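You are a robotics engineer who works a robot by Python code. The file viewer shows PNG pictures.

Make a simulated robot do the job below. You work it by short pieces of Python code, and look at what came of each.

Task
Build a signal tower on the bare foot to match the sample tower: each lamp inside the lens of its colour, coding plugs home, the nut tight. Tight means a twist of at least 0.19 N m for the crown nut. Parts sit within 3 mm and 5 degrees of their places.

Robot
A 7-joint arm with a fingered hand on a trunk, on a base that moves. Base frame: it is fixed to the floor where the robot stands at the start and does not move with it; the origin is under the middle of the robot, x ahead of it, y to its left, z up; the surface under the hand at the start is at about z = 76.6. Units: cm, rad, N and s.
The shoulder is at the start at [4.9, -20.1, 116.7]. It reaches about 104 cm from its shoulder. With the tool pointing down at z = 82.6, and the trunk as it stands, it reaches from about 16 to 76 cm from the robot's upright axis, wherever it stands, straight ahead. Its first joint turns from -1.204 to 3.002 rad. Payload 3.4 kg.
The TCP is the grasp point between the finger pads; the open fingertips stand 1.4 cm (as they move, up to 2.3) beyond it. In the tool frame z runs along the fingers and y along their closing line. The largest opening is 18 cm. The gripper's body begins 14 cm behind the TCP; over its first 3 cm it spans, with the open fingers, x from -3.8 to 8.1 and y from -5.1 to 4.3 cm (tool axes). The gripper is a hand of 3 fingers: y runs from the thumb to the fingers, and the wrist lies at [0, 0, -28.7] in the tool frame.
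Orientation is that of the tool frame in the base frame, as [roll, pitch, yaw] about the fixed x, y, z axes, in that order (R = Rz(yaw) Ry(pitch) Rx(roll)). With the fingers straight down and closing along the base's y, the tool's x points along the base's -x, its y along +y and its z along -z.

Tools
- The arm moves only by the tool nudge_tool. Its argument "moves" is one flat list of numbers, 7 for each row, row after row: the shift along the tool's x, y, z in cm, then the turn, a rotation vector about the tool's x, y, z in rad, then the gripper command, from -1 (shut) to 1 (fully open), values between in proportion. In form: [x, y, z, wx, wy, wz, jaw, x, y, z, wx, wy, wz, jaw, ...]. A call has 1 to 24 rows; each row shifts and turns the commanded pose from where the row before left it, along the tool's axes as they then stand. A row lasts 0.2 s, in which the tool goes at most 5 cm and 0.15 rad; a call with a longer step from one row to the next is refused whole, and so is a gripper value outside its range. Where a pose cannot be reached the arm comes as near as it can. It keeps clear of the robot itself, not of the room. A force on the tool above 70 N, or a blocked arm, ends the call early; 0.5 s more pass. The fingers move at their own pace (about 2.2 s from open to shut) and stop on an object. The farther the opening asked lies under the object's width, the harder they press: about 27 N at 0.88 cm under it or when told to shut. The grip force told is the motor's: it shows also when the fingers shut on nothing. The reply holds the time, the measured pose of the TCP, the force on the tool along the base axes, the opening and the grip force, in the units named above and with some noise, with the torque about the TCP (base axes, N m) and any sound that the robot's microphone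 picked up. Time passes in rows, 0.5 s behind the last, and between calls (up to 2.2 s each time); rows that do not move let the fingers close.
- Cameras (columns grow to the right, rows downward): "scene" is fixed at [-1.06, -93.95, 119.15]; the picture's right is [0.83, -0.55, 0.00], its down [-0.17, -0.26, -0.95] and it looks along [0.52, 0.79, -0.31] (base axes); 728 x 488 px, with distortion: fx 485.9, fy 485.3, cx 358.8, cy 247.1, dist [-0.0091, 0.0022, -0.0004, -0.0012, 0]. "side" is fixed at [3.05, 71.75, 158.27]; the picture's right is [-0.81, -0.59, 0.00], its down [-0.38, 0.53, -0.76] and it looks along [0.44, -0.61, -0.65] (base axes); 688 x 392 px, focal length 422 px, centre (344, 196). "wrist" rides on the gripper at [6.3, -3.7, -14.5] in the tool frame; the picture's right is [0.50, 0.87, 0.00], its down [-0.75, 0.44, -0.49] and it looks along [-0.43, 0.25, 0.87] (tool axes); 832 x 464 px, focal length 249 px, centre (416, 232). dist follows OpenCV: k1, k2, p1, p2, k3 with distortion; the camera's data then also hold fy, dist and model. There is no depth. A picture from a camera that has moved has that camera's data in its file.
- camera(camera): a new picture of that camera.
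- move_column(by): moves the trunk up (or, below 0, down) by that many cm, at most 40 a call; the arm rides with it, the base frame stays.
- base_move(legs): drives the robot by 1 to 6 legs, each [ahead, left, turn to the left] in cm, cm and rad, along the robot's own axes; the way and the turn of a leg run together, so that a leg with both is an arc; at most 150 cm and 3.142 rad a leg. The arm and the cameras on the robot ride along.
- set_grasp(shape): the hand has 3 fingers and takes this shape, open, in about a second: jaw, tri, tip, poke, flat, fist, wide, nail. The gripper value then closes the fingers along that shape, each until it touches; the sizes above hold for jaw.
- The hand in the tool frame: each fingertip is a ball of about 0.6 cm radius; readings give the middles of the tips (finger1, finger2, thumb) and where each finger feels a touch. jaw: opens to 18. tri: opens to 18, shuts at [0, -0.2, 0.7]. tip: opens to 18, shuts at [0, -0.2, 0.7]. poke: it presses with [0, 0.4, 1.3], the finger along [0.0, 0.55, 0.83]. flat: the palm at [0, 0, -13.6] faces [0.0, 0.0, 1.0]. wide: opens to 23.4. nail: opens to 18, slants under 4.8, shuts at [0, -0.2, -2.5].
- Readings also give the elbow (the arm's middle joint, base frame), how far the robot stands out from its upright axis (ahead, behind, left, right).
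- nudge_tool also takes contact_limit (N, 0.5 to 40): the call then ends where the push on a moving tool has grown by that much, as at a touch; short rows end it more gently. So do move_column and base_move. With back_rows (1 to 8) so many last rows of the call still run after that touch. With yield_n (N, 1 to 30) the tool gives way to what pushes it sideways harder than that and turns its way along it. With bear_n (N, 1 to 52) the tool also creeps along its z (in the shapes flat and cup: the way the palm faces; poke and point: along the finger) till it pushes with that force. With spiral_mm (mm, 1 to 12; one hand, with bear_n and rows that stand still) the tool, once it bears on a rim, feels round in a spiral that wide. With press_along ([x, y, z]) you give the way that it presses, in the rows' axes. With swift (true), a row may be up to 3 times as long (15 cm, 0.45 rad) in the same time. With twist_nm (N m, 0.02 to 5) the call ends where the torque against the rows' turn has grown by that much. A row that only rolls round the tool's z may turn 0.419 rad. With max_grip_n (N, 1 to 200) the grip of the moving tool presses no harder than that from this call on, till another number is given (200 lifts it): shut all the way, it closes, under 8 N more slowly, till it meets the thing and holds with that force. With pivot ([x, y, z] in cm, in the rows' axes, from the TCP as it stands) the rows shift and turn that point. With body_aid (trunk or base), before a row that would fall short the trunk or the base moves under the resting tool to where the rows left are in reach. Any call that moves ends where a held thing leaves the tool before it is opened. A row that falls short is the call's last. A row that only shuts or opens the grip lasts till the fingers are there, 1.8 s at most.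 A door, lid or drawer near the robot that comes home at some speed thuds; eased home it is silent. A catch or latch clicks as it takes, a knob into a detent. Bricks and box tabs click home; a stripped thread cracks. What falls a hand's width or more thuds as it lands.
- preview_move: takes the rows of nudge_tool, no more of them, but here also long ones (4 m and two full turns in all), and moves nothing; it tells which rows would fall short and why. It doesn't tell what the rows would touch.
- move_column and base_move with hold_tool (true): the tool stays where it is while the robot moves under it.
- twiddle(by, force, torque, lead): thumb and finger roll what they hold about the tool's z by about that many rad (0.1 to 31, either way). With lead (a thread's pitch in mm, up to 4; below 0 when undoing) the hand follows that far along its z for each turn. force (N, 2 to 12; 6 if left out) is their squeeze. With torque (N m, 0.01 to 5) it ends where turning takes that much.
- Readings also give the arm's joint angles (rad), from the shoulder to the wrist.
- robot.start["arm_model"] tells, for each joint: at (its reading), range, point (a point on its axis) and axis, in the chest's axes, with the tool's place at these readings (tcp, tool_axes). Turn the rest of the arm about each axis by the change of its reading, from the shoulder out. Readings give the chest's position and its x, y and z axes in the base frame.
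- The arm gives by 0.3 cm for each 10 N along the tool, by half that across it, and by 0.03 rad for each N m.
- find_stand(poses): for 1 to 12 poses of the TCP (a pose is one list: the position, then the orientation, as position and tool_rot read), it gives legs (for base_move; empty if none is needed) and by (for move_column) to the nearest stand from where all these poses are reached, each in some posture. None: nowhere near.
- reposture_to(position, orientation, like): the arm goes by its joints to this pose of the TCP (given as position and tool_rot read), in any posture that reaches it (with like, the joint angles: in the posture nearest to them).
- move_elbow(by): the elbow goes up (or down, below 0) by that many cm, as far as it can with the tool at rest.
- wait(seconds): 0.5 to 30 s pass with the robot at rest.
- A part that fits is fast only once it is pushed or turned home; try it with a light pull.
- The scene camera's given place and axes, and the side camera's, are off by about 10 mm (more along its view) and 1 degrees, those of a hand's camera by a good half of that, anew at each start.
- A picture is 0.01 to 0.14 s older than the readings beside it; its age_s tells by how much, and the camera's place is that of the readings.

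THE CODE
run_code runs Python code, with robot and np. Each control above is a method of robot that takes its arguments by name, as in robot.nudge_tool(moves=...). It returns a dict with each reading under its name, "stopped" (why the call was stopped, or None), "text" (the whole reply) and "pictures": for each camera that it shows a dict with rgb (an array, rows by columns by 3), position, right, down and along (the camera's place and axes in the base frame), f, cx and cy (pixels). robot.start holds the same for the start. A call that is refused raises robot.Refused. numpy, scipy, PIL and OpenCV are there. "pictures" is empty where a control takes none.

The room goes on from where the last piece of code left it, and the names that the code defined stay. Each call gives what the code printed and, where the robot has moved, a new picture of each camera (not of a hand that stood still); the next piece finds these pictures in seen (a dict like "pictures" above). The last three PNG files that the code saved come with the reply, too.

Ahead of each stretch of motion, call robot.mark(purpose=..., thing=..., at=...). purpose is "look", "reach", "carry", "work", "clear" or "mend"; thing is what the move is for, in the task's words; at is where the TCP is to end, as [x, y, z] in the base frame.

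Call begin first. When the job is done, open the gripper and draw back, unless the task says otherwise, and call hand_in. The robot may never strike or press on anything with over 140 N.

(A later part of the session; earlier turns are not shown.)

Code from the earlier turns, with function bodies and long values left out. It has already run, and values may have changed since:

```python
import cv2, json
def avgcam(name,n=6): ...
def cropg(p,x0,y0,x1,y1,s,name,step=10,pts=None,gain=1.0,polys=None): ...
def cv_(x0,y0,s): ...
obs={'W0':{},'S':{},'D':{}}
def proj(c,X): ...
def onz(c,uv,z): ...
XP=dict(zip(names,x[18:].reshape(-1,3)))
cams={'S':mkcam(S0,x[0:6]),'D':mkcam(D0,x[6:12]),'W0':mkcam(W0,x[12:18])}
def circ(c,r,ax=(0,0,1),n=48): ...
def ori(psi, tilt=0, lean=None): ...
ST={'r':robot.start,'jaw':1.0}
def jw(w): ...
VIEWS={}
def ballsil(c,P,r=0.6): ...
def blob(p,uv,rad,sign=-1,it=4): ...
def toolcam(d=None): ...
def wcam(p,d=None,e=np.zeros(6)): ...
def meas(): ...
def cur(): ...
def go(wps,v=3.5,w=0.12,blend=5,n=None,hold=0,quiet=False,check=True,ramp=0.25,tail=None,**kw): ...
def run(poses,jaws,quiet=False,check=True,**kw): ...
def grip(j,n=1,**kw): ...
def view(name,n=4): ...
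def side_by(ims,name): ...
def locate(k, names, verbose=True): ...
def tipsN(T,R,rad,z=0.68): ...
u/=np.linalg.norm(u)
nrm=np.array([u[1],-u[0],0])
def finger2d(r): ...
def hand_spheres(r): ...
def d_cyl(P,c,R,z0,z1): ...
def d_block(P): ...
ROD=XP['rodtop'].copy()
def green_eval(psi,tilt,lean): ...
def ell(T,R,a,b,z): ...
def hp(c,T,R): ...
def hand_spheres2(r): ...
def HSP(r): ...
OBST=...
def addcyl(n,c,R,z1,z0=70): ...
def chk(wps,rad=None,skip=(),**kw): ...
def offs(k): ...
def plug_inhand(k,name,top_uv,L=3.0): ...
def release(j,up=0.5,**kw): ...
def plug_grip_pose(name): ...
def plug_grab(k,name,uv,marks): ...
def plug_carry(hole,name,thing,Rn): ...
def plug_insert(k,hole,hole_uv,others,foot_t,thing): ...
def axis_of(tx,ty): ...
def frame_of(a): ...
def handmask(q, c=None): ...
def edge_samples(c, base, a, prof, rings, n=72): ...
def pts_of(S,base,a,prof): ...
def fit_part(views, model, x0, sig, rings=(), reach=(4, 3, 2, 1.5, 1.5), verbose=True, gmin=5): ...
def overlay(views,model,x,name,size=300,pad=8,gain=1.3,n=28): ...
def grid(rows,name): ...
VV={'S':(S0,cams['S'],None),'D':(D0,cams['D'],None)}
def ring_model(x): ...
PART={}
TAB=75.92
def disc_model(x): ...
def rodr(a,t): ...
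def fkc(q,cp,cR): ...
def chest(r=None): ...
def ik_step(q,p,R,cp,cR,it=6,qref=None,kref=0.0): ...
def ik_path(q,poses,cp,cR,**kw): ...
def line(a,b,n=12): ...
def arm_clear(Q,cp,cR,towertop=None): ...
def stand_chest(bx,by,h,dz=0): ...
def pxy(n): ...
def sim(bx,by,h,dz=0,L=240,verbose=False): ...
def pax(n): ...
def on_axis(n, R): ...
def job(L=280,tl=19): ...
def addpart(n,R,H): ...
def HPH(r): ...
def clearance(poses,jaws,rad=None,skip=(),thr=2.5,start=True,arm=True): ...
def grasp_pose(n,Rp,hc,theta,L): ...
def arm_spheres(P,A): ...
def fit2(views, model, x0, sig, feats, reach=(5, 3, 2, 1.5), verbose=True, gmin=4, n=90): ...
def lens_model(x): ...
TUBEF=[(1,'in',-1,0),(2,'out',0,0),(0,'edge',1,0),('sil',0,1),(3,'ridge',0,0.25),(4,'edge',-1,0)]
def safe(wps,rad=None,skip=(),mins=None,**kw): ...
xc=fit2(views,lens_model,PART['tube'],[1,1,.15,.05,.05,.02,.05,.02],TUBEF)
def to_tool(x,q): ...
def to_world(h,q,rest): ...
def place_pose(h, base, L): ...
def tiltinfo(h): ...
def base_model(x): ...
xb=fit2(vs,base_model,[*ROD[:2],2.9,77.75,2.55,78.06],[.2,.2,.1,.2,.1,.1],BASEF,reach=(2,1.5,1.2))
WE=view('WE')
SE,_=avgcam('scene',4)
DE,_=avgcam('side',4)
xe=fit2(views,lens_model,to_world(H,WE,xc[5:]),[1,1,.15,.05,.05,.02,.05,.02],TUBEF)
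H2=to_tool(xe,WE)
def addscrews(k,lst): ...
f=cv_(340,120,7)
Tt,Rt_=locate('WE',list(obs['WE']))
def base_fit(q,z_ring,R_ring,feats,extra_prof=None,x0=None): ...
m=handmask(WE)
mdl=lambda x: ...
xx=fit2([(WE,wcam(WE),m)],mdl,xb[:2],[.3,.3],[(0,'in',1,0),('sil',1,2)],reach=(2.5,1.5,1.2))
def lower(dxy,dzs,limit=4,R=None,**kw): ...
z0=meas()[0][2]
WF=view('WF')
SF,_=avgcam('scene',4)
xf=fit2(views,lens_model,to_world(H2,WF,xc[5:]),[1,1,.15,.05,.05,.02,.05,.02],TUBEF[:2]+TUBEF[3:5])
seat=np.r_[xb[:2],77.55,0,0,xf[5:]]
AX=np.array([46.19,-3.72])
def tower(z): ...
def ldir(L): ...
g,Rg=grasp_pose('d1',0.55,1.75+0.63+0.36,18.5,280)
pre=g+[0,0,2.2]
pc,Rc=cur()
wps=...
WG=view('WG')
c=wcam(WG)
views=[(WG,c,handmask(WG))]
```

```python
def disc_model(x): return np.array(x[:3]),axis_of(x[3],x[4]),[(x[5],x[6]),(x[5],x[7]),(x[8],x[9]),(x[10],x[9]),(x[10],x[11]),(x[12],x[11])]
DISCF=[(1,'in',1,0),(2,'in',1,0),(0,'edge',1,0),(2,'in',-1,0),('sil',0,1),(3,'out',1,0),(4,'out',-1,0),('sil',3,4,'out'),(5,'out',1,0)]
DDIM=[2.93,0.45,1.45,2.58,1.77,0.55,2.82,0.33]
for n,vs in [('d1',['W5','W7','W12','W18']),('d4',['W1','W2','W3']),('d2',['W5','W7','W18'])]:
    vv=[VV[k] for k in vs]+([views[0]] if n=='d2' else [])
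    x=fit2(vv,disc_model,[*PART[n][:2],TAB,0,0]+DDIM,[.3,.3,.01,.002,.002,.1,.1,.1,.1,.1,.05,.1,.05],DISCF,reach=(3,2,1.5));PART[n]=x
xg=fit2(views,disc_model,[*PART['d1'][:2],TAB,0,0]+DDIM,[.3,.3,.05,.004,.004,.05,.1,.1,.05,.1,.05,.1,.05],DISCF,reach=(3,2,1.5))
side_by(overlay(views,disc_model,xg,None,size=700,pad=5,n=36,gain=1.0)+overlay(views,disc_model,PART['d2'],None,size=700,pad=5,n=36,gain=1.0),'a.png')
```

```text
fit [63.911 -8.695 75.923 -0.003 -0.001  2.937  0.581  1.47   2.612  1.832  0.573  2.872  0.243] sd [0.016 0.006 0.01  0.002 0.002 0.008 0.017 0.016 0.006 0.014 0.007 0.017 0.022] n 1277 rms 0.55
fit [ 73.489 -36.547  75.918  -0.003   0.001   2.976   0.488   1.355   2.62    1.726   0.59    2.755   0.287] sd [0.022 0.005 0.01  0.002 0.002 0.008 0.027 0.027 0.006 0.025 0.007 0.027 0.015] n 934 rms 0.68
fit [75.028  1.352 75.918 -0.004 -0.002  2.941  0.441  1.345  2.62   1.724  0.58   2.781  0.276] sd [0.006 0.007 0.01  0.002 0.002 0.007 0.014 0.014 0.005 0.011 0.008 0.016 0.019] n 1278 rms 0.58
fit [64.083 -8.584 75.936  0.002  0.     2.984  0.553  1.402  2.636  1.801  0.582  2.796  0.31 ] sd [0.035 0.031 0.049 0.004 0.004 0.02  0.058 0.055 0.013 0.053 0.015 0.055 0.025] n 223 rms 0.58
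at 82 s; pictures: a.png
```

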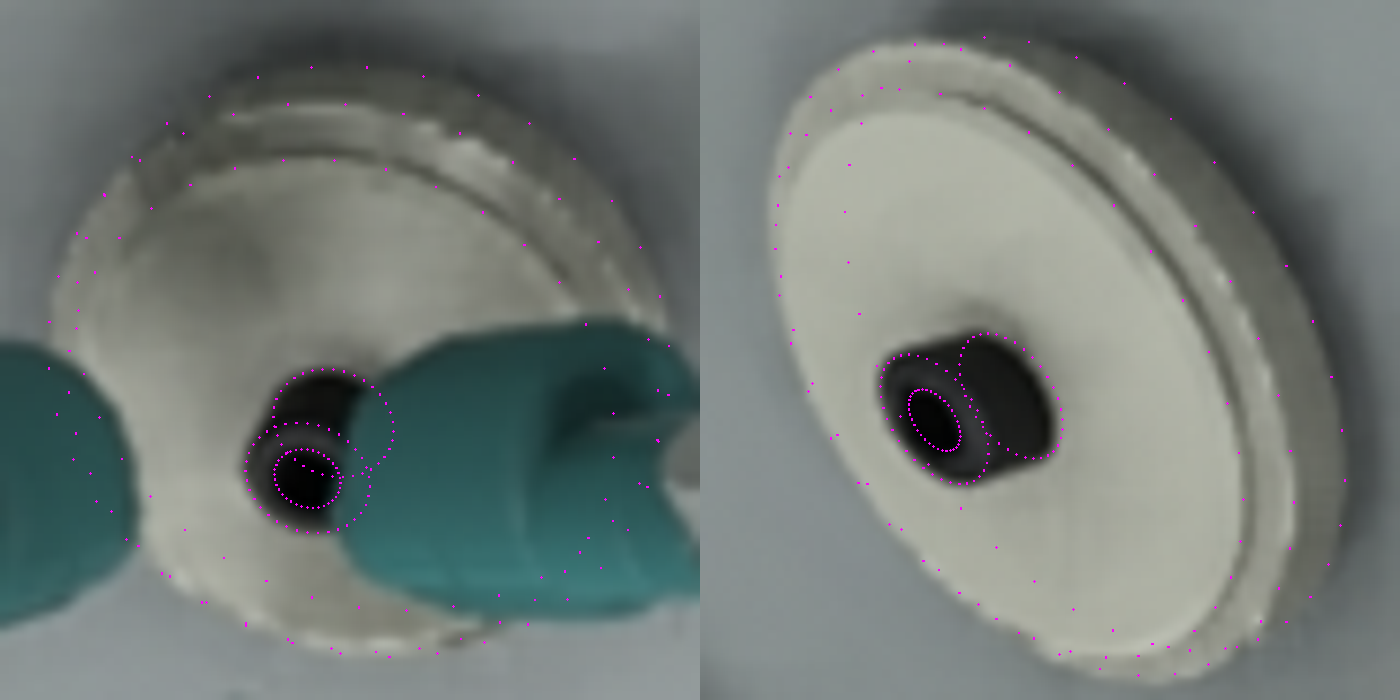

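```python
DDIM=[2.95,0.47,1.40,2.62,1.77,0.58,2.80,0.3]
def rel_target(g,q): return g+(q['cmd'][0]-q['tcp'][0])
PART['d1']=np.r_[xg[:2],TAB,0,0,DDIM]
g,Rg=grasp_pose('d1',0.58,1.77+0.63+0.36,18.5,280);g=rel_target(g,WG);pc,Rc=cur();print(g-pc)
dz=pc[2]-g[2]
zs=np.array([0.7,1.3,dz-0.45,dz-0.2,dz-0.05,dz+0.1,dz+0.2,dz+0.3])
poses=[(np.r_[g[:2],pc[2]-d],Rg) for d in zs]
r=run(poses,[jw(1.55)]*len(zs),contact_limit=2.0)
print('sunk',pc[2]-cur()[0][2],'planned',dz)
WH=view('WH');c=wcam(WH);views=[(WH,c,handmask(WH))]
xh=fit2(views,disc_model,PART['d1'],[.3,.3,.1,.004,.004,.02,.02,.02,.02,.02,.02,.02,.02],DISCF,reach=(3,2,1.5));print(tiltinfo(to_tool(xh,WH)))
b_,a_=to_tool(xh,WH);print('axis at the tips',b_+a_*(0.7-b_[2])/a_[2],'height',(0.7-b_[2])/a_[2])
overlay(views,disc_model,xh,'a.png',size=700,pad=5,n=36,gain=1.0)
```

```text
[-0.06  -0.025 -2.201]
clock: 84.1 | position: [63.86, -8.92, 79.71] | tool_rot: [-2.978, 0.279, -0.855] | contact_force: [0.6, 0.0, 0.0] | torque: [-0.03, 0.0, 0.0] | grip_width: 1.53 | grip_force: 0.2 | fingertips: [[1.2, 0.69, 0.67], [-1.22, 0.77, 0.59], [0.02, -1.35, 0.68]] | touch: [[1.28, 0.65, 1.42], -, -] | joint angles: [1.62, 1.288, -2.061, 1.241, -1.045, 1.117, -0.639] | stopped in row 6: the force on the tool changed by as much as was asked; the commanded pose now lies on the row's line, as far along as the tool got | STOP: stopped in row 6: the force on the tool changed by as much as was asked; the commanded pose now lies on the row's line, as far along as the tool got
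rows 8 meas-goal [-0.12  -0.001  0.715] [-0.05  0.11 -0.29] cmd-goal [-0.024  0.013  0.554] [-0.03 -0.01 -0.04]
sunk 1.946916759470028 planned 2.2014138715095726
fit [63.963 -8.568 75.998  0.001 -0.004  2.961  0.481  1.381  2.63   1.787  0.569  2.795  0.302] sd [0.034 0.032 0.064 0.004 0.004 0.014 0.017 0.016 0.012 0.017 0.011 0.017 0.015] n 216 rms 0.55
tilt 18.3 toward tool angle 30, base [0.83 0.29 3.62]
axis at the tips [-0.005 -0.193  0.7  ] height 3.079286364724003
at 84 s; pictures: scene, wrist, side, a.png
```

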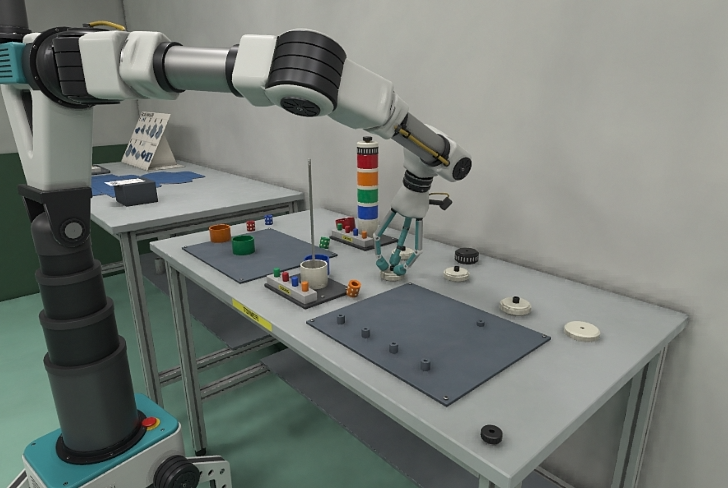

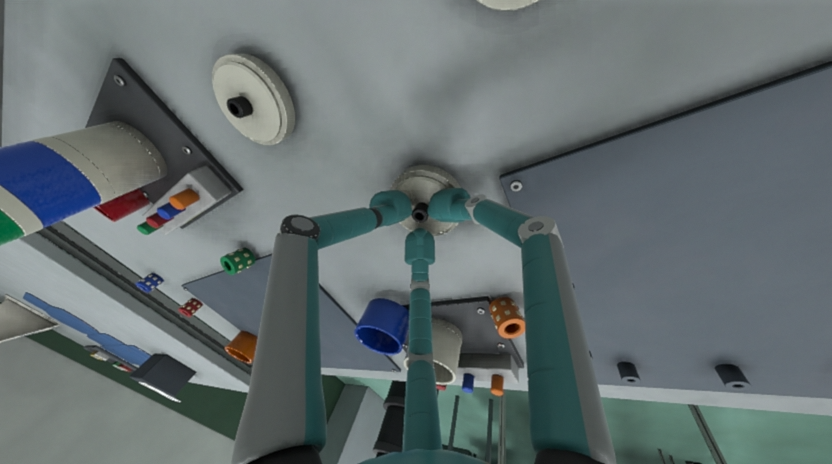

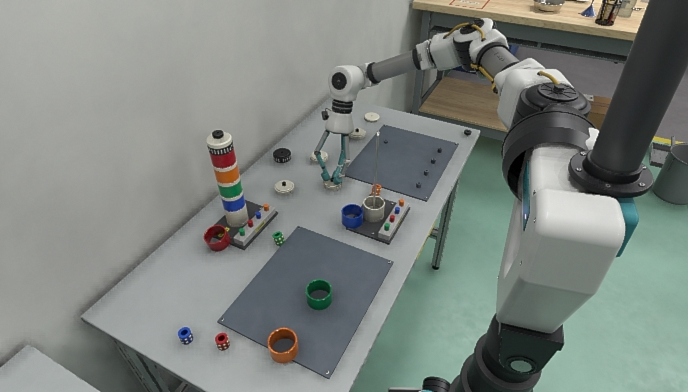

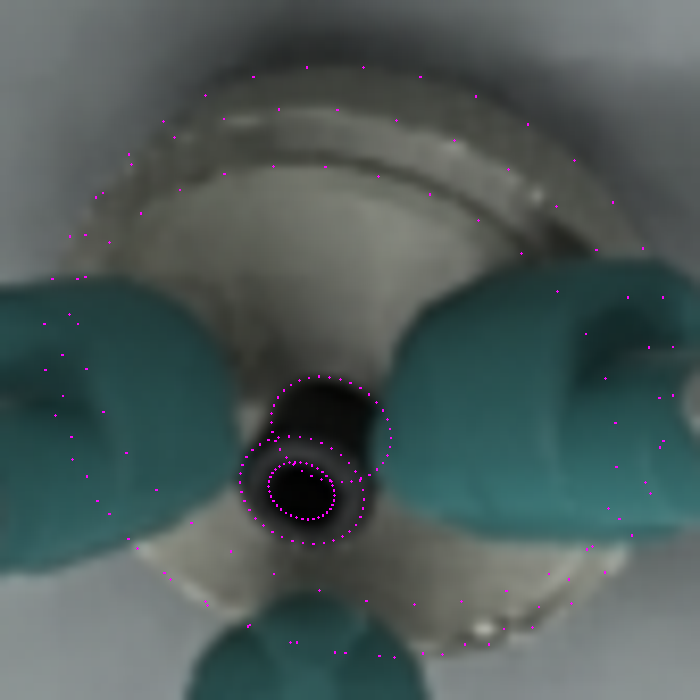

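```python
pc,Rc=cur();d=Rc@np.array([-0.0,-0.19,0]);d[2]=0
r=run([(pc+d*0.6+[0,0,-0.08],Rc),(pc+d+[0,0,-0.2],Rc),(pc+d+[0,0,-0.3],Rc),(pc+d+[0,0,-0.3],Rc),(pc+d+[0,0,-0.3],Rc),(pc+d+[0,0,-0.3],Rc)],[ST['jaw']]*6,contact_limit=8)
WI=view('WI');c=wcam(WI);views=[(WI,c,handmask(WI))];SI,_=avgcam('scene',4);DI,_=avgcam('side',4)
xi=fit2(views,disc_model,xh,[.3,.3,.1,.03,.03,.02,.02,.02,.02,.02,.02,.02,.02],DISCF,reach=(3,2,1.5));print(tiltinfo(to_tool(xi,WI)))
b_,a_=to_tool(xi,WI);print('axis at the tips',b_+a_*(0.7-b_[2])/a_[2],'height',(0.7-b_[2])/a_[2])
side_by(overlay(views,disc_model,xi,None,size=500,pad=5,n=36,gain=1.0)+[cropg(SI,372,245,417,290,11,None,gain=1.2,polys=[ballsil(cams['S'],P) for P in tipsN(*meas(),1.4)]),cropg(DI,316,163,348,195,15.6,None,gain=1.2,polys=[ballsil(cams['D'],P) for P in tipsN(*meas(),1.4)])],'a.png')
```

```text
clock: 85.9 | position: [64.23, -8.77, 79.39] | tool_rot: [-2.976, 0.279, -0.855] | contact_force: [-1.0, 0.6, 6.3] | mean force: [-0.49, -0.1, 4.7] | torque: [-0.03, 0.0, 0.03] | grip_width: 1.45 | grip_force: 0.1 | fingertips: [[0.95, 0.49, 0.65], [-1.22, 0.77, 0.59], [0.02, -1.35, 0.68]] | touch: [[1.02, 0.58, 1.41], -, -] | joint angles: [1.613, 1.279, -2.059, 1.229, -1.038, 1.115, -0.644] | STOP: None
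rows 6 meas-goal [0.127 0.019 0.141] [ 0.05  0.04 -0.28] cmd-goal [ 0.021 -0.004  0.001] [0.07 0.06 0.04]
fit [64.16  -8.442 75.929  0.044  0.019  2.952  0.492  1.367  2.628  1.792  0.58   2.789  0.304] sd [0.045 0.042 0.066 0.012 0.011 0.015 0.018 0.018 0.014 0.017 0.011 0.018 0.015] n 187 rms 0.7
tilt 19.3 toward tool angle 38, base [0.67 0.4  3.39]
axis at the tips [-0.072 -0.179  0.7  ] height 2.8492642280409863
at 86 s; pictures: scene, wrist, side, a.png
```

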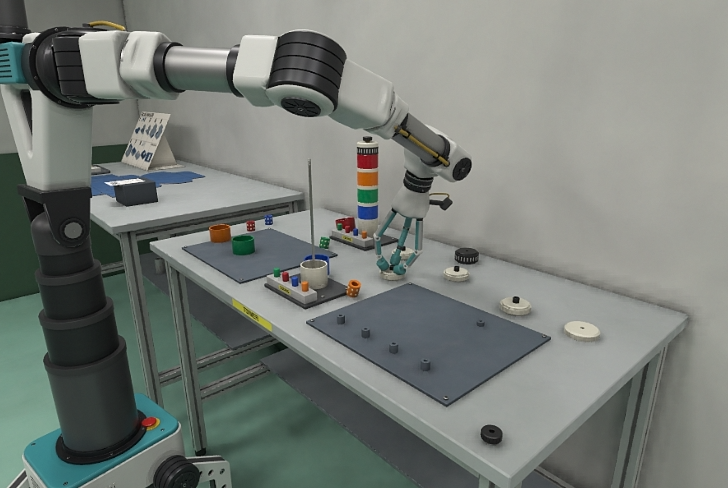

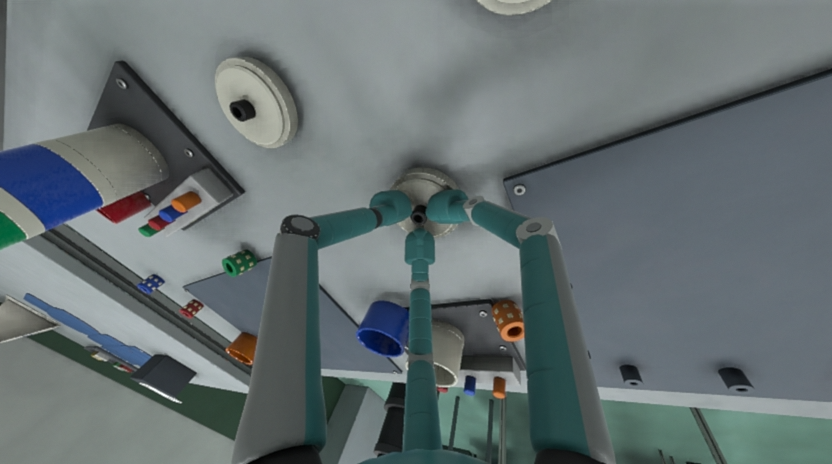

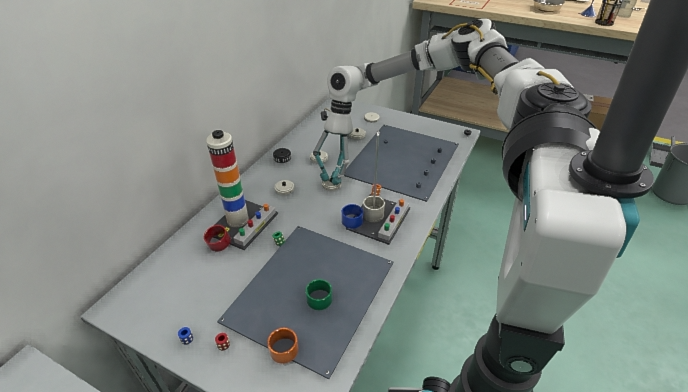

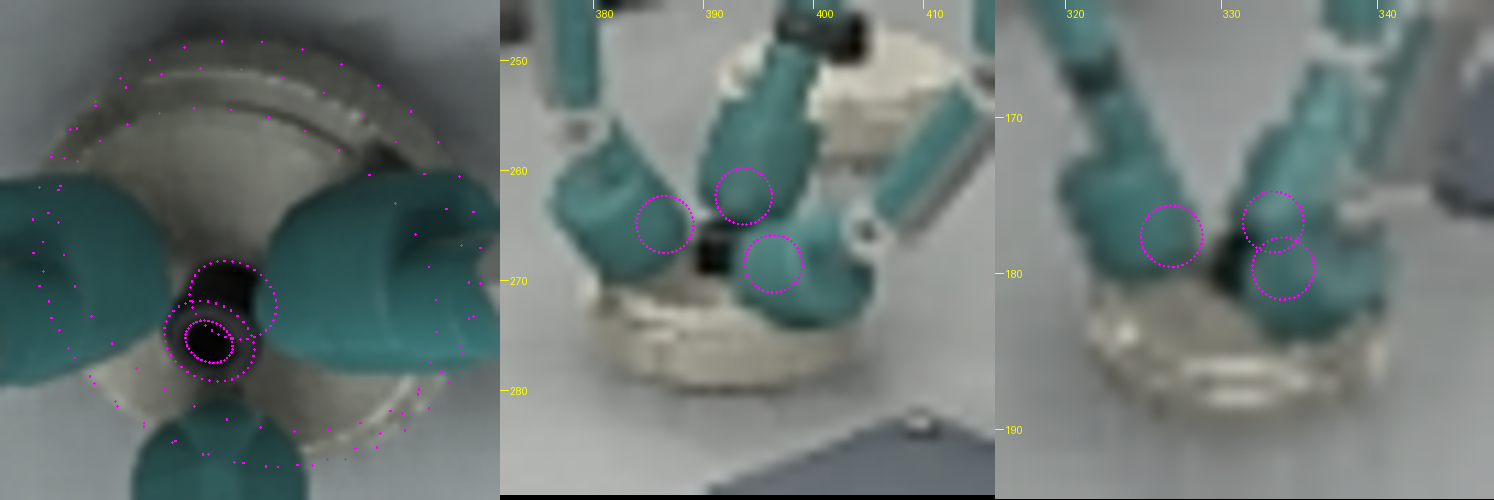

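```python
F1=np.array([np.cos(np.radians(30)),0.5,0])
def pinch_pose(xy,L,theta=2.5,hp=1.2,r=4.1):
    R=ori(L-150,theta);mid=np.array([0,0,0.7])-F1*r*0.5
    return np.r_[xy,TAB+hp]-R@mid,R
PART['d1']=np.r_[xi[:2],TAB,0,0,DDIM]
g,Rg=pinch_pose(xi[:2],280);g=rel_target(g,WI)+[0,0,0.12];pc,Rc=cur()
addcyl('d1',xi[:2],2.95,TAB+1.77);addcyl('d1hub',xi[:2],0.58,TAB+2.8)
robot.mark(purpose='mend',thing='first deck disc',at=[float(v) for v in g])
wps=[(pc+[0,0,1.5],Rc,None),(g+[0,0,3.6],Rg,jw(8.2)),(g+[0,0,2.0],Rg,None)]
safe(wps,v=1.0,w=0.07,blend=0.6,mins={'d1':-0.5,'d1hub':-0.5})
r=go(wps,v=1.0,w=0.07,blend=0.6,hold=2)
WJ=view('WJ');c=wcam(WJ);views=[(WJ,c,handmask(WJ))]
DSIG=[.5,.5,.07,.003,.003,.02,.02,.02,.02,.02,.02,.02,.02]
xj=fit2(views,disc_model,PART['d1'],DSIG,DISCF,reach=(4,3,2,1.5))
overlay(views,disc_model,xj,'a.png',size=600,pad=5,n=36,gain=1.0)
```

```text
clear 10 {'table': (1.56, 0, 0), 'd1': (-0.18, 0, 0), 'd1hub': (0.17, 0, 2), 'arm': {'rod': (15.3, 9), 'sample': (25.7, 9)}, 'ik': (0.0, 'J3', 0.45)}
clock: 88.4 | position: [64.51, -10.5, 79.55] | tool_rot: [-3.119, 0.034, -0.873] | contact_force: [-0.7, -0.2, -0.7] | mean force: [0.17, 0.05, -0.01] | torque: [0.03, -0.02, -0.01] | grip_width: 8.14 | grip_force: 0.1 | fingertips: [[4.19, 2.41, 0.7], [-4.17, 2.4, 0.66], [0.06, -4.7, 0.76]] | joint angles: [1.724, 1.248, -2.091, 1.354, -1.401, 1.155, -0.34] | STOP: None
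rows 12 meas-goal [ 0.095  0.012 -0.16 ] [-0.14 -0.17 -0.04] cmd-goal [-0.01  -0.012  0.011] [-0.09 -0.03 -0.04]
fit [64.362 -9.123 75.871  0.003 -0.002  2.981  0.505  1.364  2.573  1.791  0.603  2.776  0.316] sd [0.026 0.016 0.056 0.003 0.003 0.012 0.02  0.018 0.01  0.018 0.011 0.019 0.016] n 304 rms 0.96
at 88 s; pictures: scene, wrist, side, a.png
```

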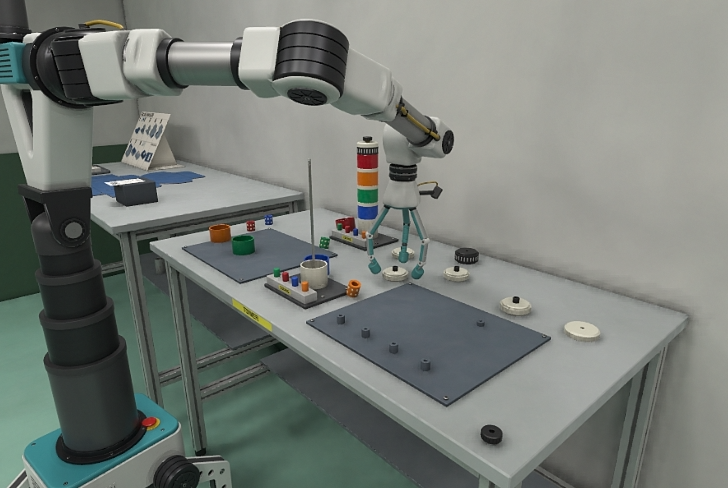

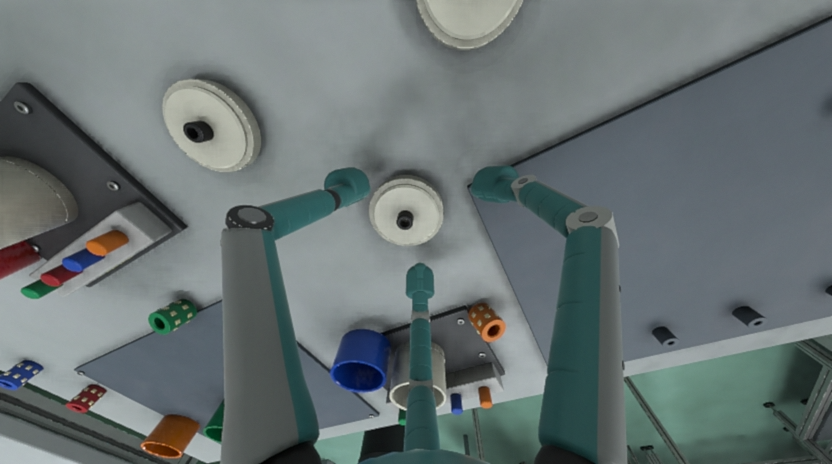

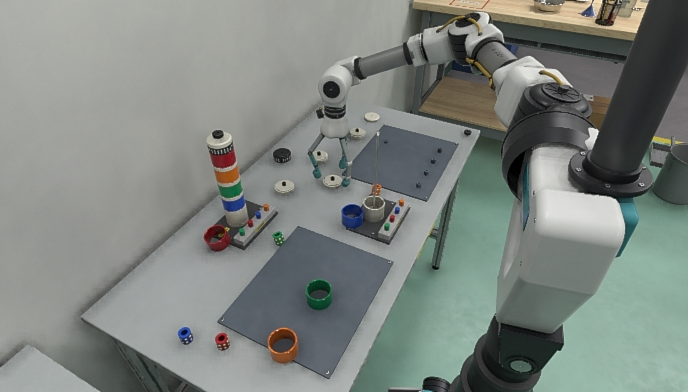

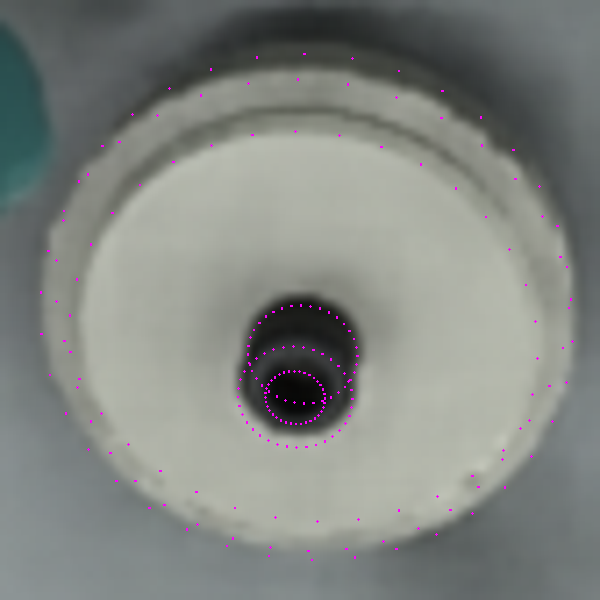

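```python
def disc_model(x): return np.array(x[:3]),axis_of(x[3],x[4]),[(x[5],x[6]),(x[5],x[7]),(x[8],x[13]),(x[10],x[9]),(x[10],x[11]),(x[12],x[11]),(x[14],x[9])]
DISCF=[(1,'in',1,0),(2,'in',1,0),(6,'in',1,0),(1,'in',-1,0),('sil',0,1),(3,'out',1,0),(4,'out',-1,0),('sil',3,4,'out'),(5,'out',0,0)]
HUBF=[(3,'out',1,0),(4,'out',-1,0),('sil',3,4,'out')]
DDIM=[2.95,0.47,1.40,2.62,1.8,0.58,2.80,0.3,1.58,2.36]
DSIG=[.5,.5,.07,.003,.003]+[.01]*10
def fit_disc(views,x0,sig=DSIG,hub=True):
    x=np.array(x0,float)
    if hub:
        x1=fit2(views,disc_model,x,[.6,.6,.01,.001,.001]+[.001]*10,HUBF,reach=(8,5,3),verbose=False,gmin=20);x[:2]=x1[:2]
    return fit2(views,disc_model,x,sig,DISCF,reach=(2,1.5,1.2))
xj=fit_disc(views,np.r_[xj[:2],TAB,0,0,DDIM],[.5,.5,.05,.003,.003]+[.07]*10)
x2=fit_disc(views,np.r_[PART['d2'][:2],TAB,0,0,DDIM],[.5,.5,.05,.003,.003]+[.07]*10)
x2b=fit_disc([(WG,wcam(WG),None),(WJ,wcam(WJ),None),VV['W7'],VV['W18']],np.r_[PART['d2'][:2],TAB,0,0,DDIM],[.5,.5,.02,.003,.003]+[.07]*10)
side_by(overlay(views,disc_model,xj,None,size=700,pad=5,n=36,gain=1.0)+overlay(views,disc_model,x2,None,size=700,pad=5,n=36,gain=1.0),'a.png')
```

```text
fit [64.51  -9.221 75.919 -0.     0.     2.959  0.47   1.397  2.493  1.837  0.597  2.799  0.35   1.546  2.451] sd [0.028 0.017 0.049 0.003 0.003 0.011 0.07  0.041 0.022 0.046 0.01  0.042 0.011 0.057 0.015] n 353 rms 0.46
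fit [75.013  1.227 75.923 -0.     0.001  2.959  0.47   1.371  2.569  1.818  0.603  2.767  0.338  1.63   2.443] sd [0.011 0.052 0.049 0.002 0.002 0.011 0.07  0.037 0.015 0.037 0.007 0.035 0.01  0.04  0.013] n 373 rms 0.47
fit [75.022  1.277 75.926 -0.008  0.002  2.96   0.47   1.389  2.605  1.72   0.583  2.844  0.421  1.699  2.615] sd [0.004 0.007 0.017 0.002 0.002 0.004 0.07  0.018 0.009 0.02  0.006 0.019 0.01  0.02  0.008] n 1473 rms 0.76
at 88 s; pictures: a.png
```

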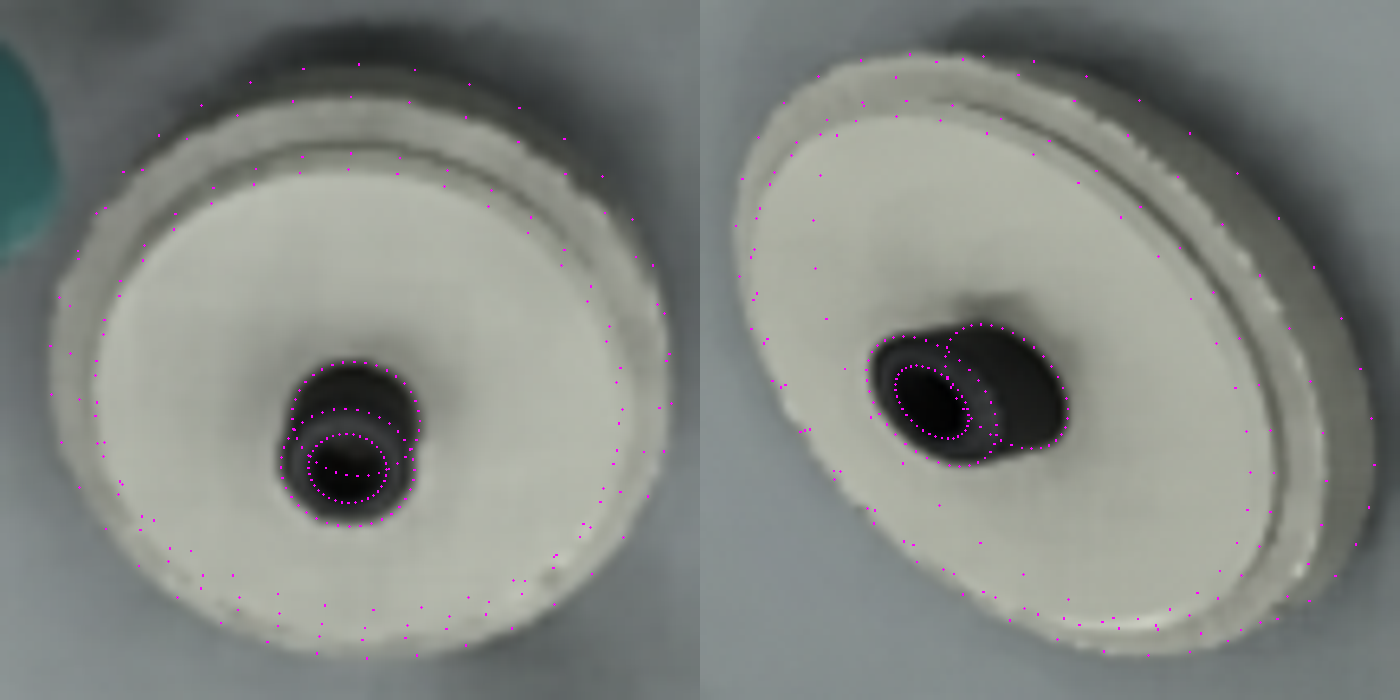

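```python
DDIM=[2.96,0.47,1.39,2.6,1.82,0.6,2.79,0.34,1.6,2.44]
DISCF=[(1,'in',1,0),(6,'in',1,0),(1,'in',-1,0),('sil',0,1),(3,'out',1,0),(4,'out',-1,0),('sil',3,4,'out'),(5,'out',0,0)]
def d_plate(c,hu,hn,top):
    def fn(P):
        q=P-np.r_[c,top];D=np.c_[np.abs(q@u)-hu,np.abs(q@nrm)-hn,q[:,2]];return np.linalg.norm(np.maximum(D,0),axis=1)+np.minimum(D.max(1),0)
    return fn
OBST['matR']=d_plate(np.mean([XP[n][:2] for n in ['R_nl','R_nr','R_fl','R_fr']],0),16.9,14.2,76.55)
OBST['matL']=d_plate(np.mean([XP[n][:2] for n in ['L_nl','L_nr','L_fl','L_fr']],0),16.9,14.2,76.55)
OBST['foot']=d_plate((XP['hD']-5.35*u+4.9*nrm)[:2],7.6,6.8,76.75)
PART['d1']=np.r_[xj[:2],TAB,0,0,DDIM];addcyl('d1',xj[:2],2.95,TAB+1.77);addcyl('d1hub',xj[:2],0.58,TAB+2.8)
g,Rg=pinch_pose(xj[:2],305);g=rel_target(g,WJ)+[0,0,-0.06];pc,Rc=cur()
wps=[(g+[0,0,2.0],Rg,None),(g,Rg,jw(7.6))]
safe(wps,v=0.9,w=0.12,blend=0.5,mins={'table':0.1,'d1':0.1})
robot.mark(purpose='reach',thing='first deck disc',at=[float(v) for v in g])
r=go(wps,v=0.9,w=0.12,blend=0.5,hold=2)
WK=view('WK');c=wcam(WK);views=[(WK,c,handmask(WK))]
xk=fit_disc(views,PART['d1'],[.5,.5,.1,.003,.003]+[.01]*10);b_,a_=to_tool(xk,WK);ctr=b_+a_*(0.7-b_[2])/a_[2]
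print('centre along f1, across',ctr@F1,ctr@np.cross([0,0,1],F1),'height',(0.7-b_[2])/a_[2])
overlay(views,disc_model,xk,'a.png',size=600,pad=18,n=36,gain=1.0)
```

```text
clear 8 {'table': (0.4, 8, 0), 'd1': (0.25, 7, 2), 'matR': (1.71, 0, 0), 'arm': {'rod': (15.3, 0), 'sample': (25.2, 6)}, 'ik': (0.0, 'J3', 0.48)}
clock: 90.5 | position: [65.53, -10.8, 77.91] | tool_rot: [-3.121, 0.041, -0.435] | contact_force: [0.2, 0.7, 0.1] | mean force: [0.44, -0.22, 0.42] | torque: [0.02, -0.01, -0.01] | grip_width: 7.68 | grip_force: 0.0 | fingertips: [[3.8, 2.19, 0.76], [-3.91, 2.15, 0.69], [0.02, -4.51, 0.71]] | joint angles: [1.676, 1.194, -2.096, 1.258, -1.351, 1.141, -0.833] | STOP: None
rows 10 meas-goal [-0.067  0.148  0.069] [0.01 0.2  0.06] cmd-goal [-0.005 -0.025  0.013] [ 0.03 -0.03 -0.02]
fit [64.4   -9.117 75.977  0.     0.001  2.96   0.47   1.391  2.6    1.82   0.599  2.79   0.339  1.6    2.443] sd [0.026 0.007 0.043 0.003 0.002 0.008 0.01  0.009 0.01  0.009 0.006 0.009 0.007 0.01  0.007] n 326 rms 0.33
centre along f1, across -1.9981646312143133 -0.04404119553801502 height 1.3255235884123207
at 91 s; pictures: scene, wrist, side, a.png
```

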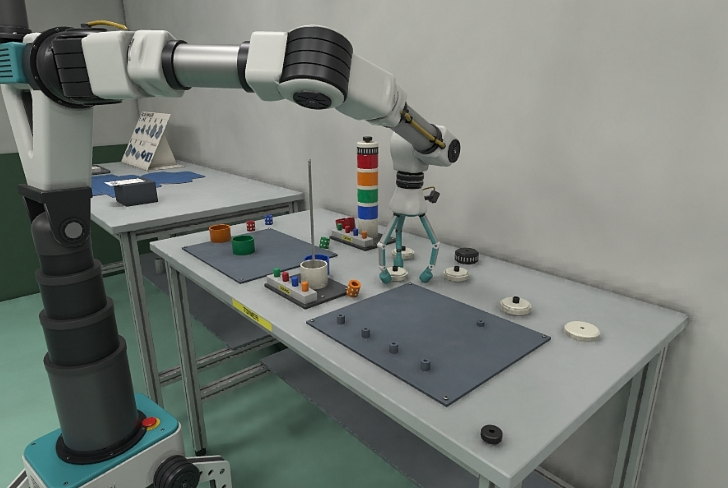

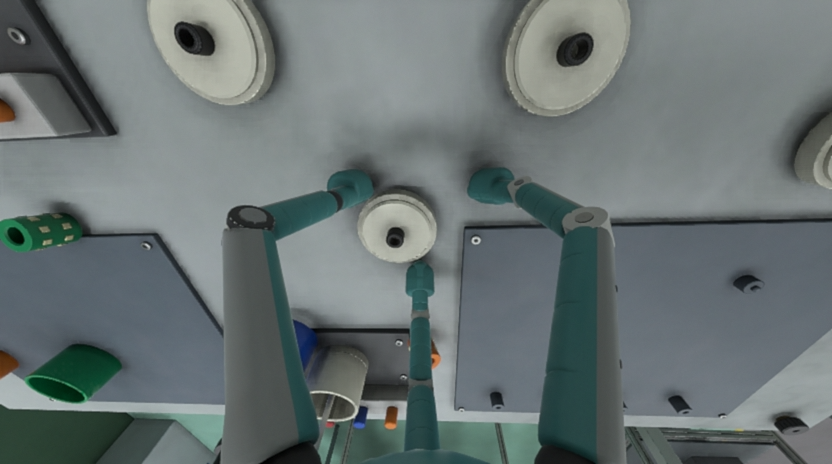

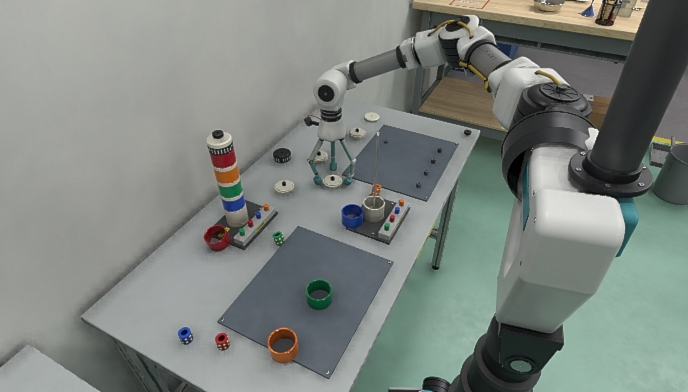

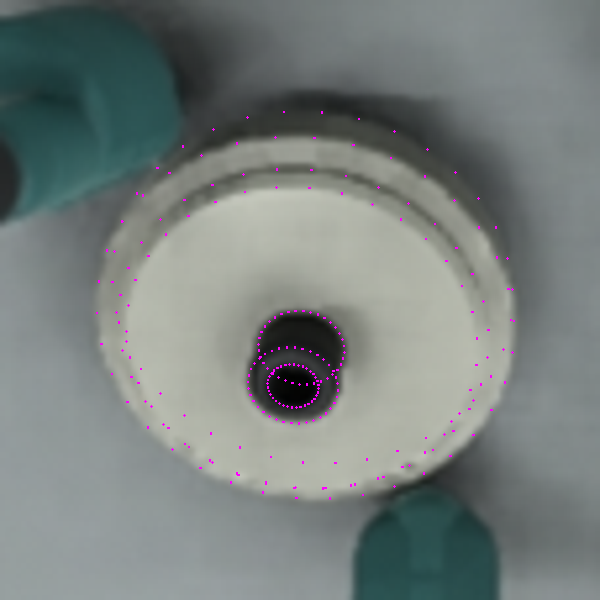

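```python
pc,Rc=cur();mid=np.array([0,0,0.7])-F1*2.05;R2=ori(155,1.5);p2=pc+Rc@mid-R2@mid+[0,0,-0.22]
r=run([(p2,R2),(p2,R2),(p2,R2)],[ST['jaw'],ST['jaw'],jw(6.2)],max_grip_n=10,check=False)
WL=view('WL');c=wcam(WL);views=[(WL,c,handmask(WL))]
HSIG=[.5,.5,.15,.05,.05]+[.01]*10
xl=fit_disc(views,xk,HSIG);b_,a_=to_tool(xl,WL);ctr=b_+a_*(0.7-b_[2])/a_[2]
print('centre along f1, across',ctr@F1,ctr@np.cross([0,0,1],F1),'height',(0.7-b_[2])/a_[2],tiltinfo((b_,a_)))
overlay(views,disc_model,xl,'a.png',size=600,pad=18,n=36,gain=1.0)
```

```text
clock: 92.6 | position: [65.55, -10.9, 77.72] | tool_rot: [-3.13, 0.022, -0.436] | contact_force: [0.1, -0.3, 0.4] | mean force: [0.05, -0.09, -0.04] | torque: [-0.02, 0.0, 0.03] | grip_width: 5.98 | grip_force: 1.7 | fingertips: [[2.47, 1.36, 0.62], [-3.39, 2.09, 0.76], [-0.01, -3.82, 0.65]] | touch: [-, [-3.07, 1.7, 0.78], [-0.22, -3.46, 0.74]] | joint angles: [1.679, 1.192, -2.101, 1.274, -1.379, 1.133, -0.805] | STOP: None
rows 3 meas-goal [-0.037  0.063  0.05 ] [-0.09  0.    0.01] cmd-goal [ 0.001  0.009 -0.014] [ 0.1  -0.06  0.08]
fit [64.402 -9.386 75.976 -0.012 -0.004  2.959  0.47   1.393  2.6    1.819  0.598  2.789  0.343  1.6    2.446] sd [0.032 0.01  0.047 0.005 0.005 0.008 0.01  0.009 0.01  0.009 0.006 0.009 0.008 0.01  0.007] n 302 rms 0.33
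centre along f1, across -1.885468804500572 0.08354090982824877 height 1.0911034320281277 tilt 1.8 toward tool angle 5, base [-1.64 -0.87  1.79]
at 93 s; pictures: scene, wrist, side, a.png
```

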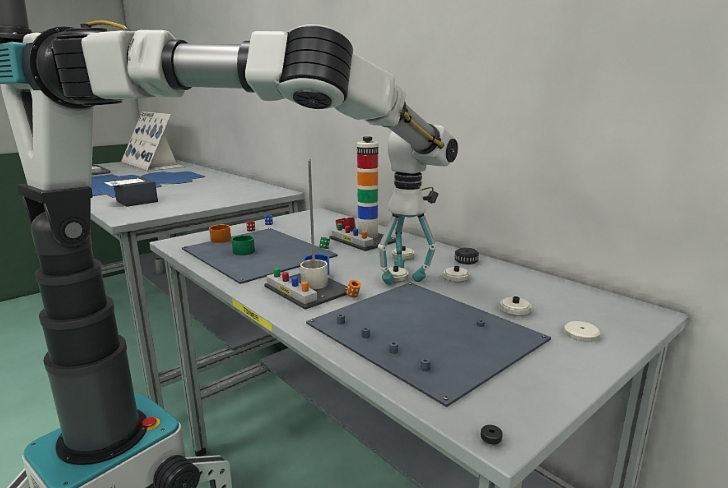

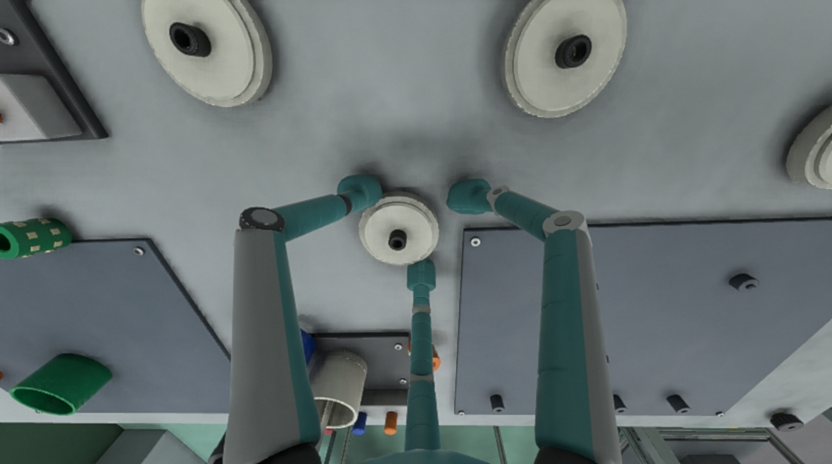

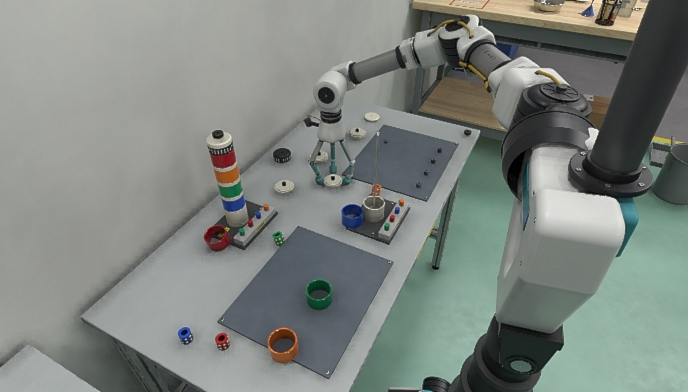

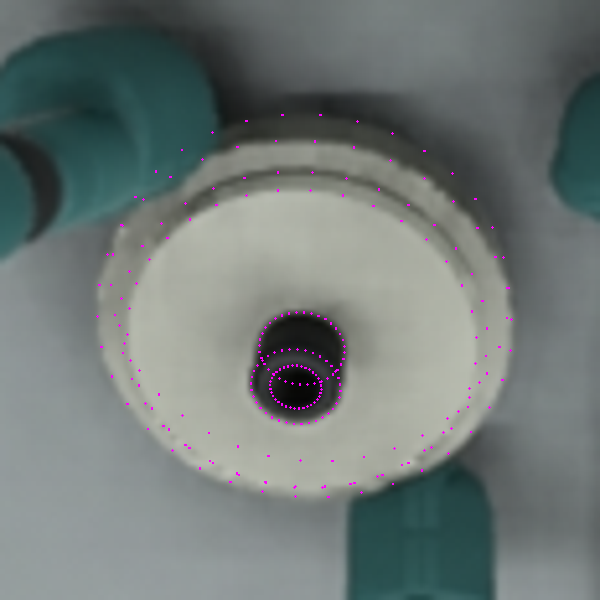

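```python
r=grip(-1,max_grip_n=5)
WL=view('WL');c=wcam(WL);views=[(WL,c,handmask(WL))]
def handmask(q,c=None):
    tc=toolcam();m=np.zeros((464,832),np.uint8)
    for i in range(3):
        C,Rr,tag=HSP(float(np.hypot(*q['tips'][i,:2])))
        for P,rr,t in zip(C,Rr,tag):
            if t not in(i,10+i) or (P-tc['C'])@tc['R'][:,2]<rr+0.3: continue
            cv2.fillConvexPoly(m,np.clip(ballsil(tc,P,rr+0.1),-3000,3000).round().astype(np.int32),1)
    m[445:]=1;return m
def disc_inhand(q,x0,sig=None,hub=True):
    views=[(q,wcam(q),handmask(q))];x=fit_disc(views,x0,HSIG if sig is None else sig,hub);b_,a_=to_tool(x,q);ctr=b_+a_*(0.7-b_[2])/a_[2]
    print('centre along f1 %.2f across %.2f height %.2f'%(ctr@F1,ctr@np.cross([0,0,1],F1),(0.7-b_[2])/a_[2]),tiltinfo((b_,a_)));return x,(b_,a_),views
xl,H,views=disc_inhand(WL,xl)
overlay(views,disc_model,xl,'a.png',size=600,pad=18,n=36,gain=1.0)
```

```text
clock: 93.1 | position: [65.54, -10.9, 77.7] | tool_rot: [-3.13, 0.024, -0.436] | contact_force: [0.4, 0.7, 0.6] | mean force: [0.29, -0.01, 0.13] | torque: [0.02, 0.05, -0.02] | grip_width: 5.89 | grip_force: 5.4 | fingertips: [[2.24, 1.39, 0.61], [-3.26, 2.07, 0.64], [0.04, -3.75, 0.77]] | touch: [-, [-3.05, 1.84, 0.63], [-0.13, -3.41, 0.65]] | joint angles: [1.679, 1.192, -2.101, 1.274, -1.379, 1.133, -0.805] | STOP: None
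rows 1 meas-goal [-0.048  0.054  0.044] [-0.15  0.16 -0.07] cmd-goal [0.001 0.009 0.021] [-0.14  0.06  0.  ]
fit [64.385 -9.462 75.979 -0.004  0.001  2.958  0.47   1.394  2.6    1.818  0.598  2.789  0.345  1.6    2.447] sd [0.031 0.009 0.047 0.005 0.004 0.008 0.01  0.009 0.01  0.009 0.006 0.009 0.008 0.01  0.007] n 310 rms 0.33
centre along f1 -1.83 across 0.12 height 1.07 tilt 1.7 toward tool angle 21, base [-1.61 -0.79  1.77]
at 93 s; pictures: scene, wrist, side, a.png
```

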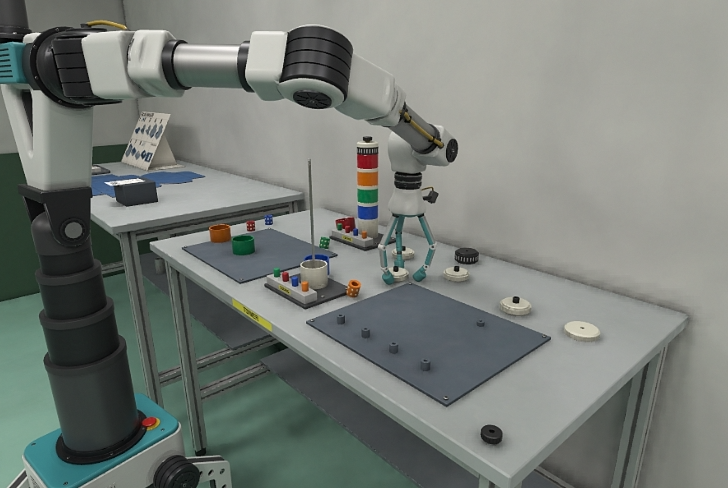

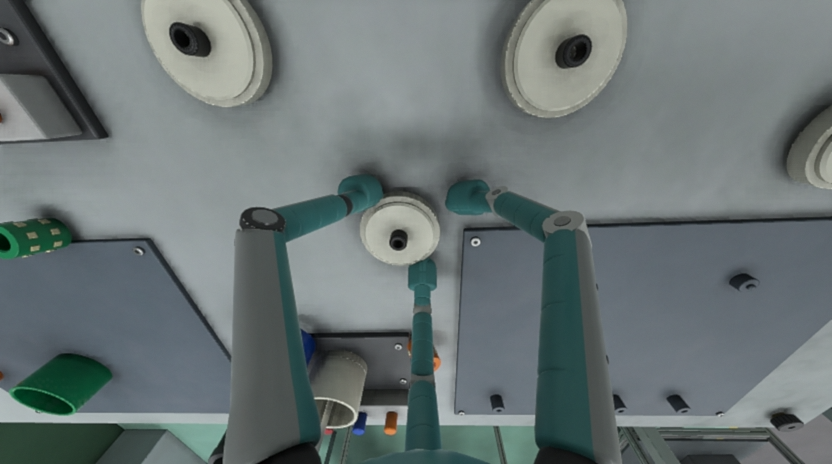

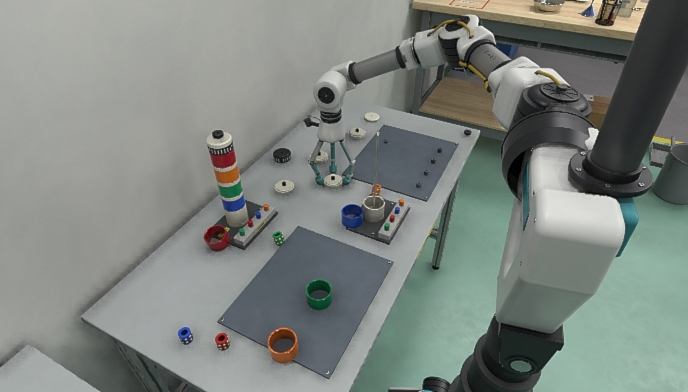

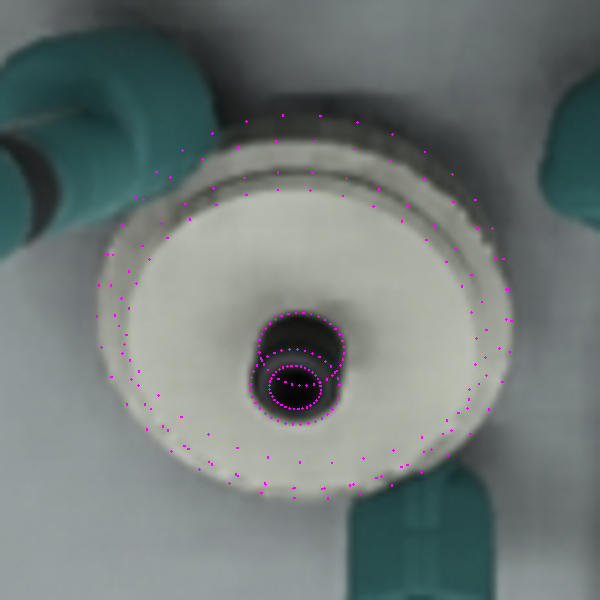

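```python
for n in('d1','d1hub'): OBST.pop(n)
top,Rt=place_pose(H,[*AX,ROD[2]+0.7],305);pc,Rc=cur()
wps=[(pc+[0,0,12],Rc,None),(top+[7,-2.5,3.0],Rt,None),(top+[0,0,1.8],Rt,None),(top,Rt,None)]
safe(wps,rad=3.9,v=3.6,blend=[8,5,1.5])
robot.mark(purpose='carry',thing='first deck disc',at=[float(top[0]),float(top[1]),82.5])
r=go(wps,v=3.6,blend=[8,5,1.5],hold=2,max_grip_n=8)
WM=view('WM');SM,_=avgcam('scene',8);DM,_=avgcam('side',8)
xm,H2,views=disc_inhand(WM,to_world(H,WM,DDIM));c=views[0][1]
rodl=lambda c:[proj(c,np.c_[np.tile(AX,(14,1)),np.linspace(ROD[2]-13,ROD[2],14)])]
a=cropg(WM,340,110,480,290,4.5,None,gain=1.1,polys=rodl(c)+[proj(c,circ(np.array(xm[:3])+h*axis_of(*xm[3:5]),r_,axis_of(*xm[3:5]),20)) for r_,h in disc_model(xm)[2]])
def fixedcrops(S,D,x,model,size=400,zs=None):
    out=[]
    for p,c in((S,cams['S']),(D,cams['D'])):
        cu=proj(c,[*AX,ROD[2] if zs is None else zs]);x0,y0=int(cu[0])-22,int(cu[1])-26;b,ax,pr=model(x)
        out.append(cropg(p,x0,y0,x0+45,y0+45,size/45,None,gain=1.1,polys=rodl(c)+[proj(c,circ(b+h*ax,r_,ax,12)) for r_,h in pr[:2]]))
    return out
b,d_=fixedcrops(SM,DM,xm,disc_model,size=600)
grid([[b,d_]],'b.png');a.save('a.png')
```

```text
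clear 16 {'table': (0.33, 0, 0), 'arm': {'rod': (16.2, 0), 'sample': (24.9, 0)}, 'ik': (0.0, 'J6', 0.11)}
clock: 96.8 | position: [47.29, -5.14, 106.92] | tool_rot: [-3.13, 0.031, -0.435] | contact_force: [0.3, 0.6, -1.2] | mean force: [-0.04, 0.59, -0.13] | torque: [0.01, -0.03, 0.0] | grip_width: 5.79 | grip_force: 8.3 | fingertips: [[1.85, 1.04, 0.53], [-3.26, 2.07, 0.64], [0.04, -3.75, 0.77]] | touch: [-, [-3.14, 1.83, 0.69], [-0.2, -3.44, 0.71]] | joint angles: [2.171, 1.501, -1.787, 1.969, -1.374, 1.864, -0.335] | STOP: None
rows 18 meas-goal [-0.062  0.019  0.076] [0.13 0.14 0.07] cmd-goal [-0.011 -0.011 -0.001] [-0.04 -0.02 -0.04]
fit [ 46.156  -3.623 105.175  -0.03   -0.039   2.955   0.47    1.384   2.6     1.822   0.597   2.793   0.341   1.6     2.444] sd [0.034 0.012 0.049 0.006 0.006 0.008 0.01  0.009 0.01  0.009 0.006 0.009 0.008 0.01  0.007] n 310 rms 0.54
centre along f1 -1.86 across 0.11 height 1.11 tilt 3.2 toward tool angle -41, base [-1.61 -0.88  1.81]
at 97 s; pictures: scene, wrist, side, b.png, a.png
```

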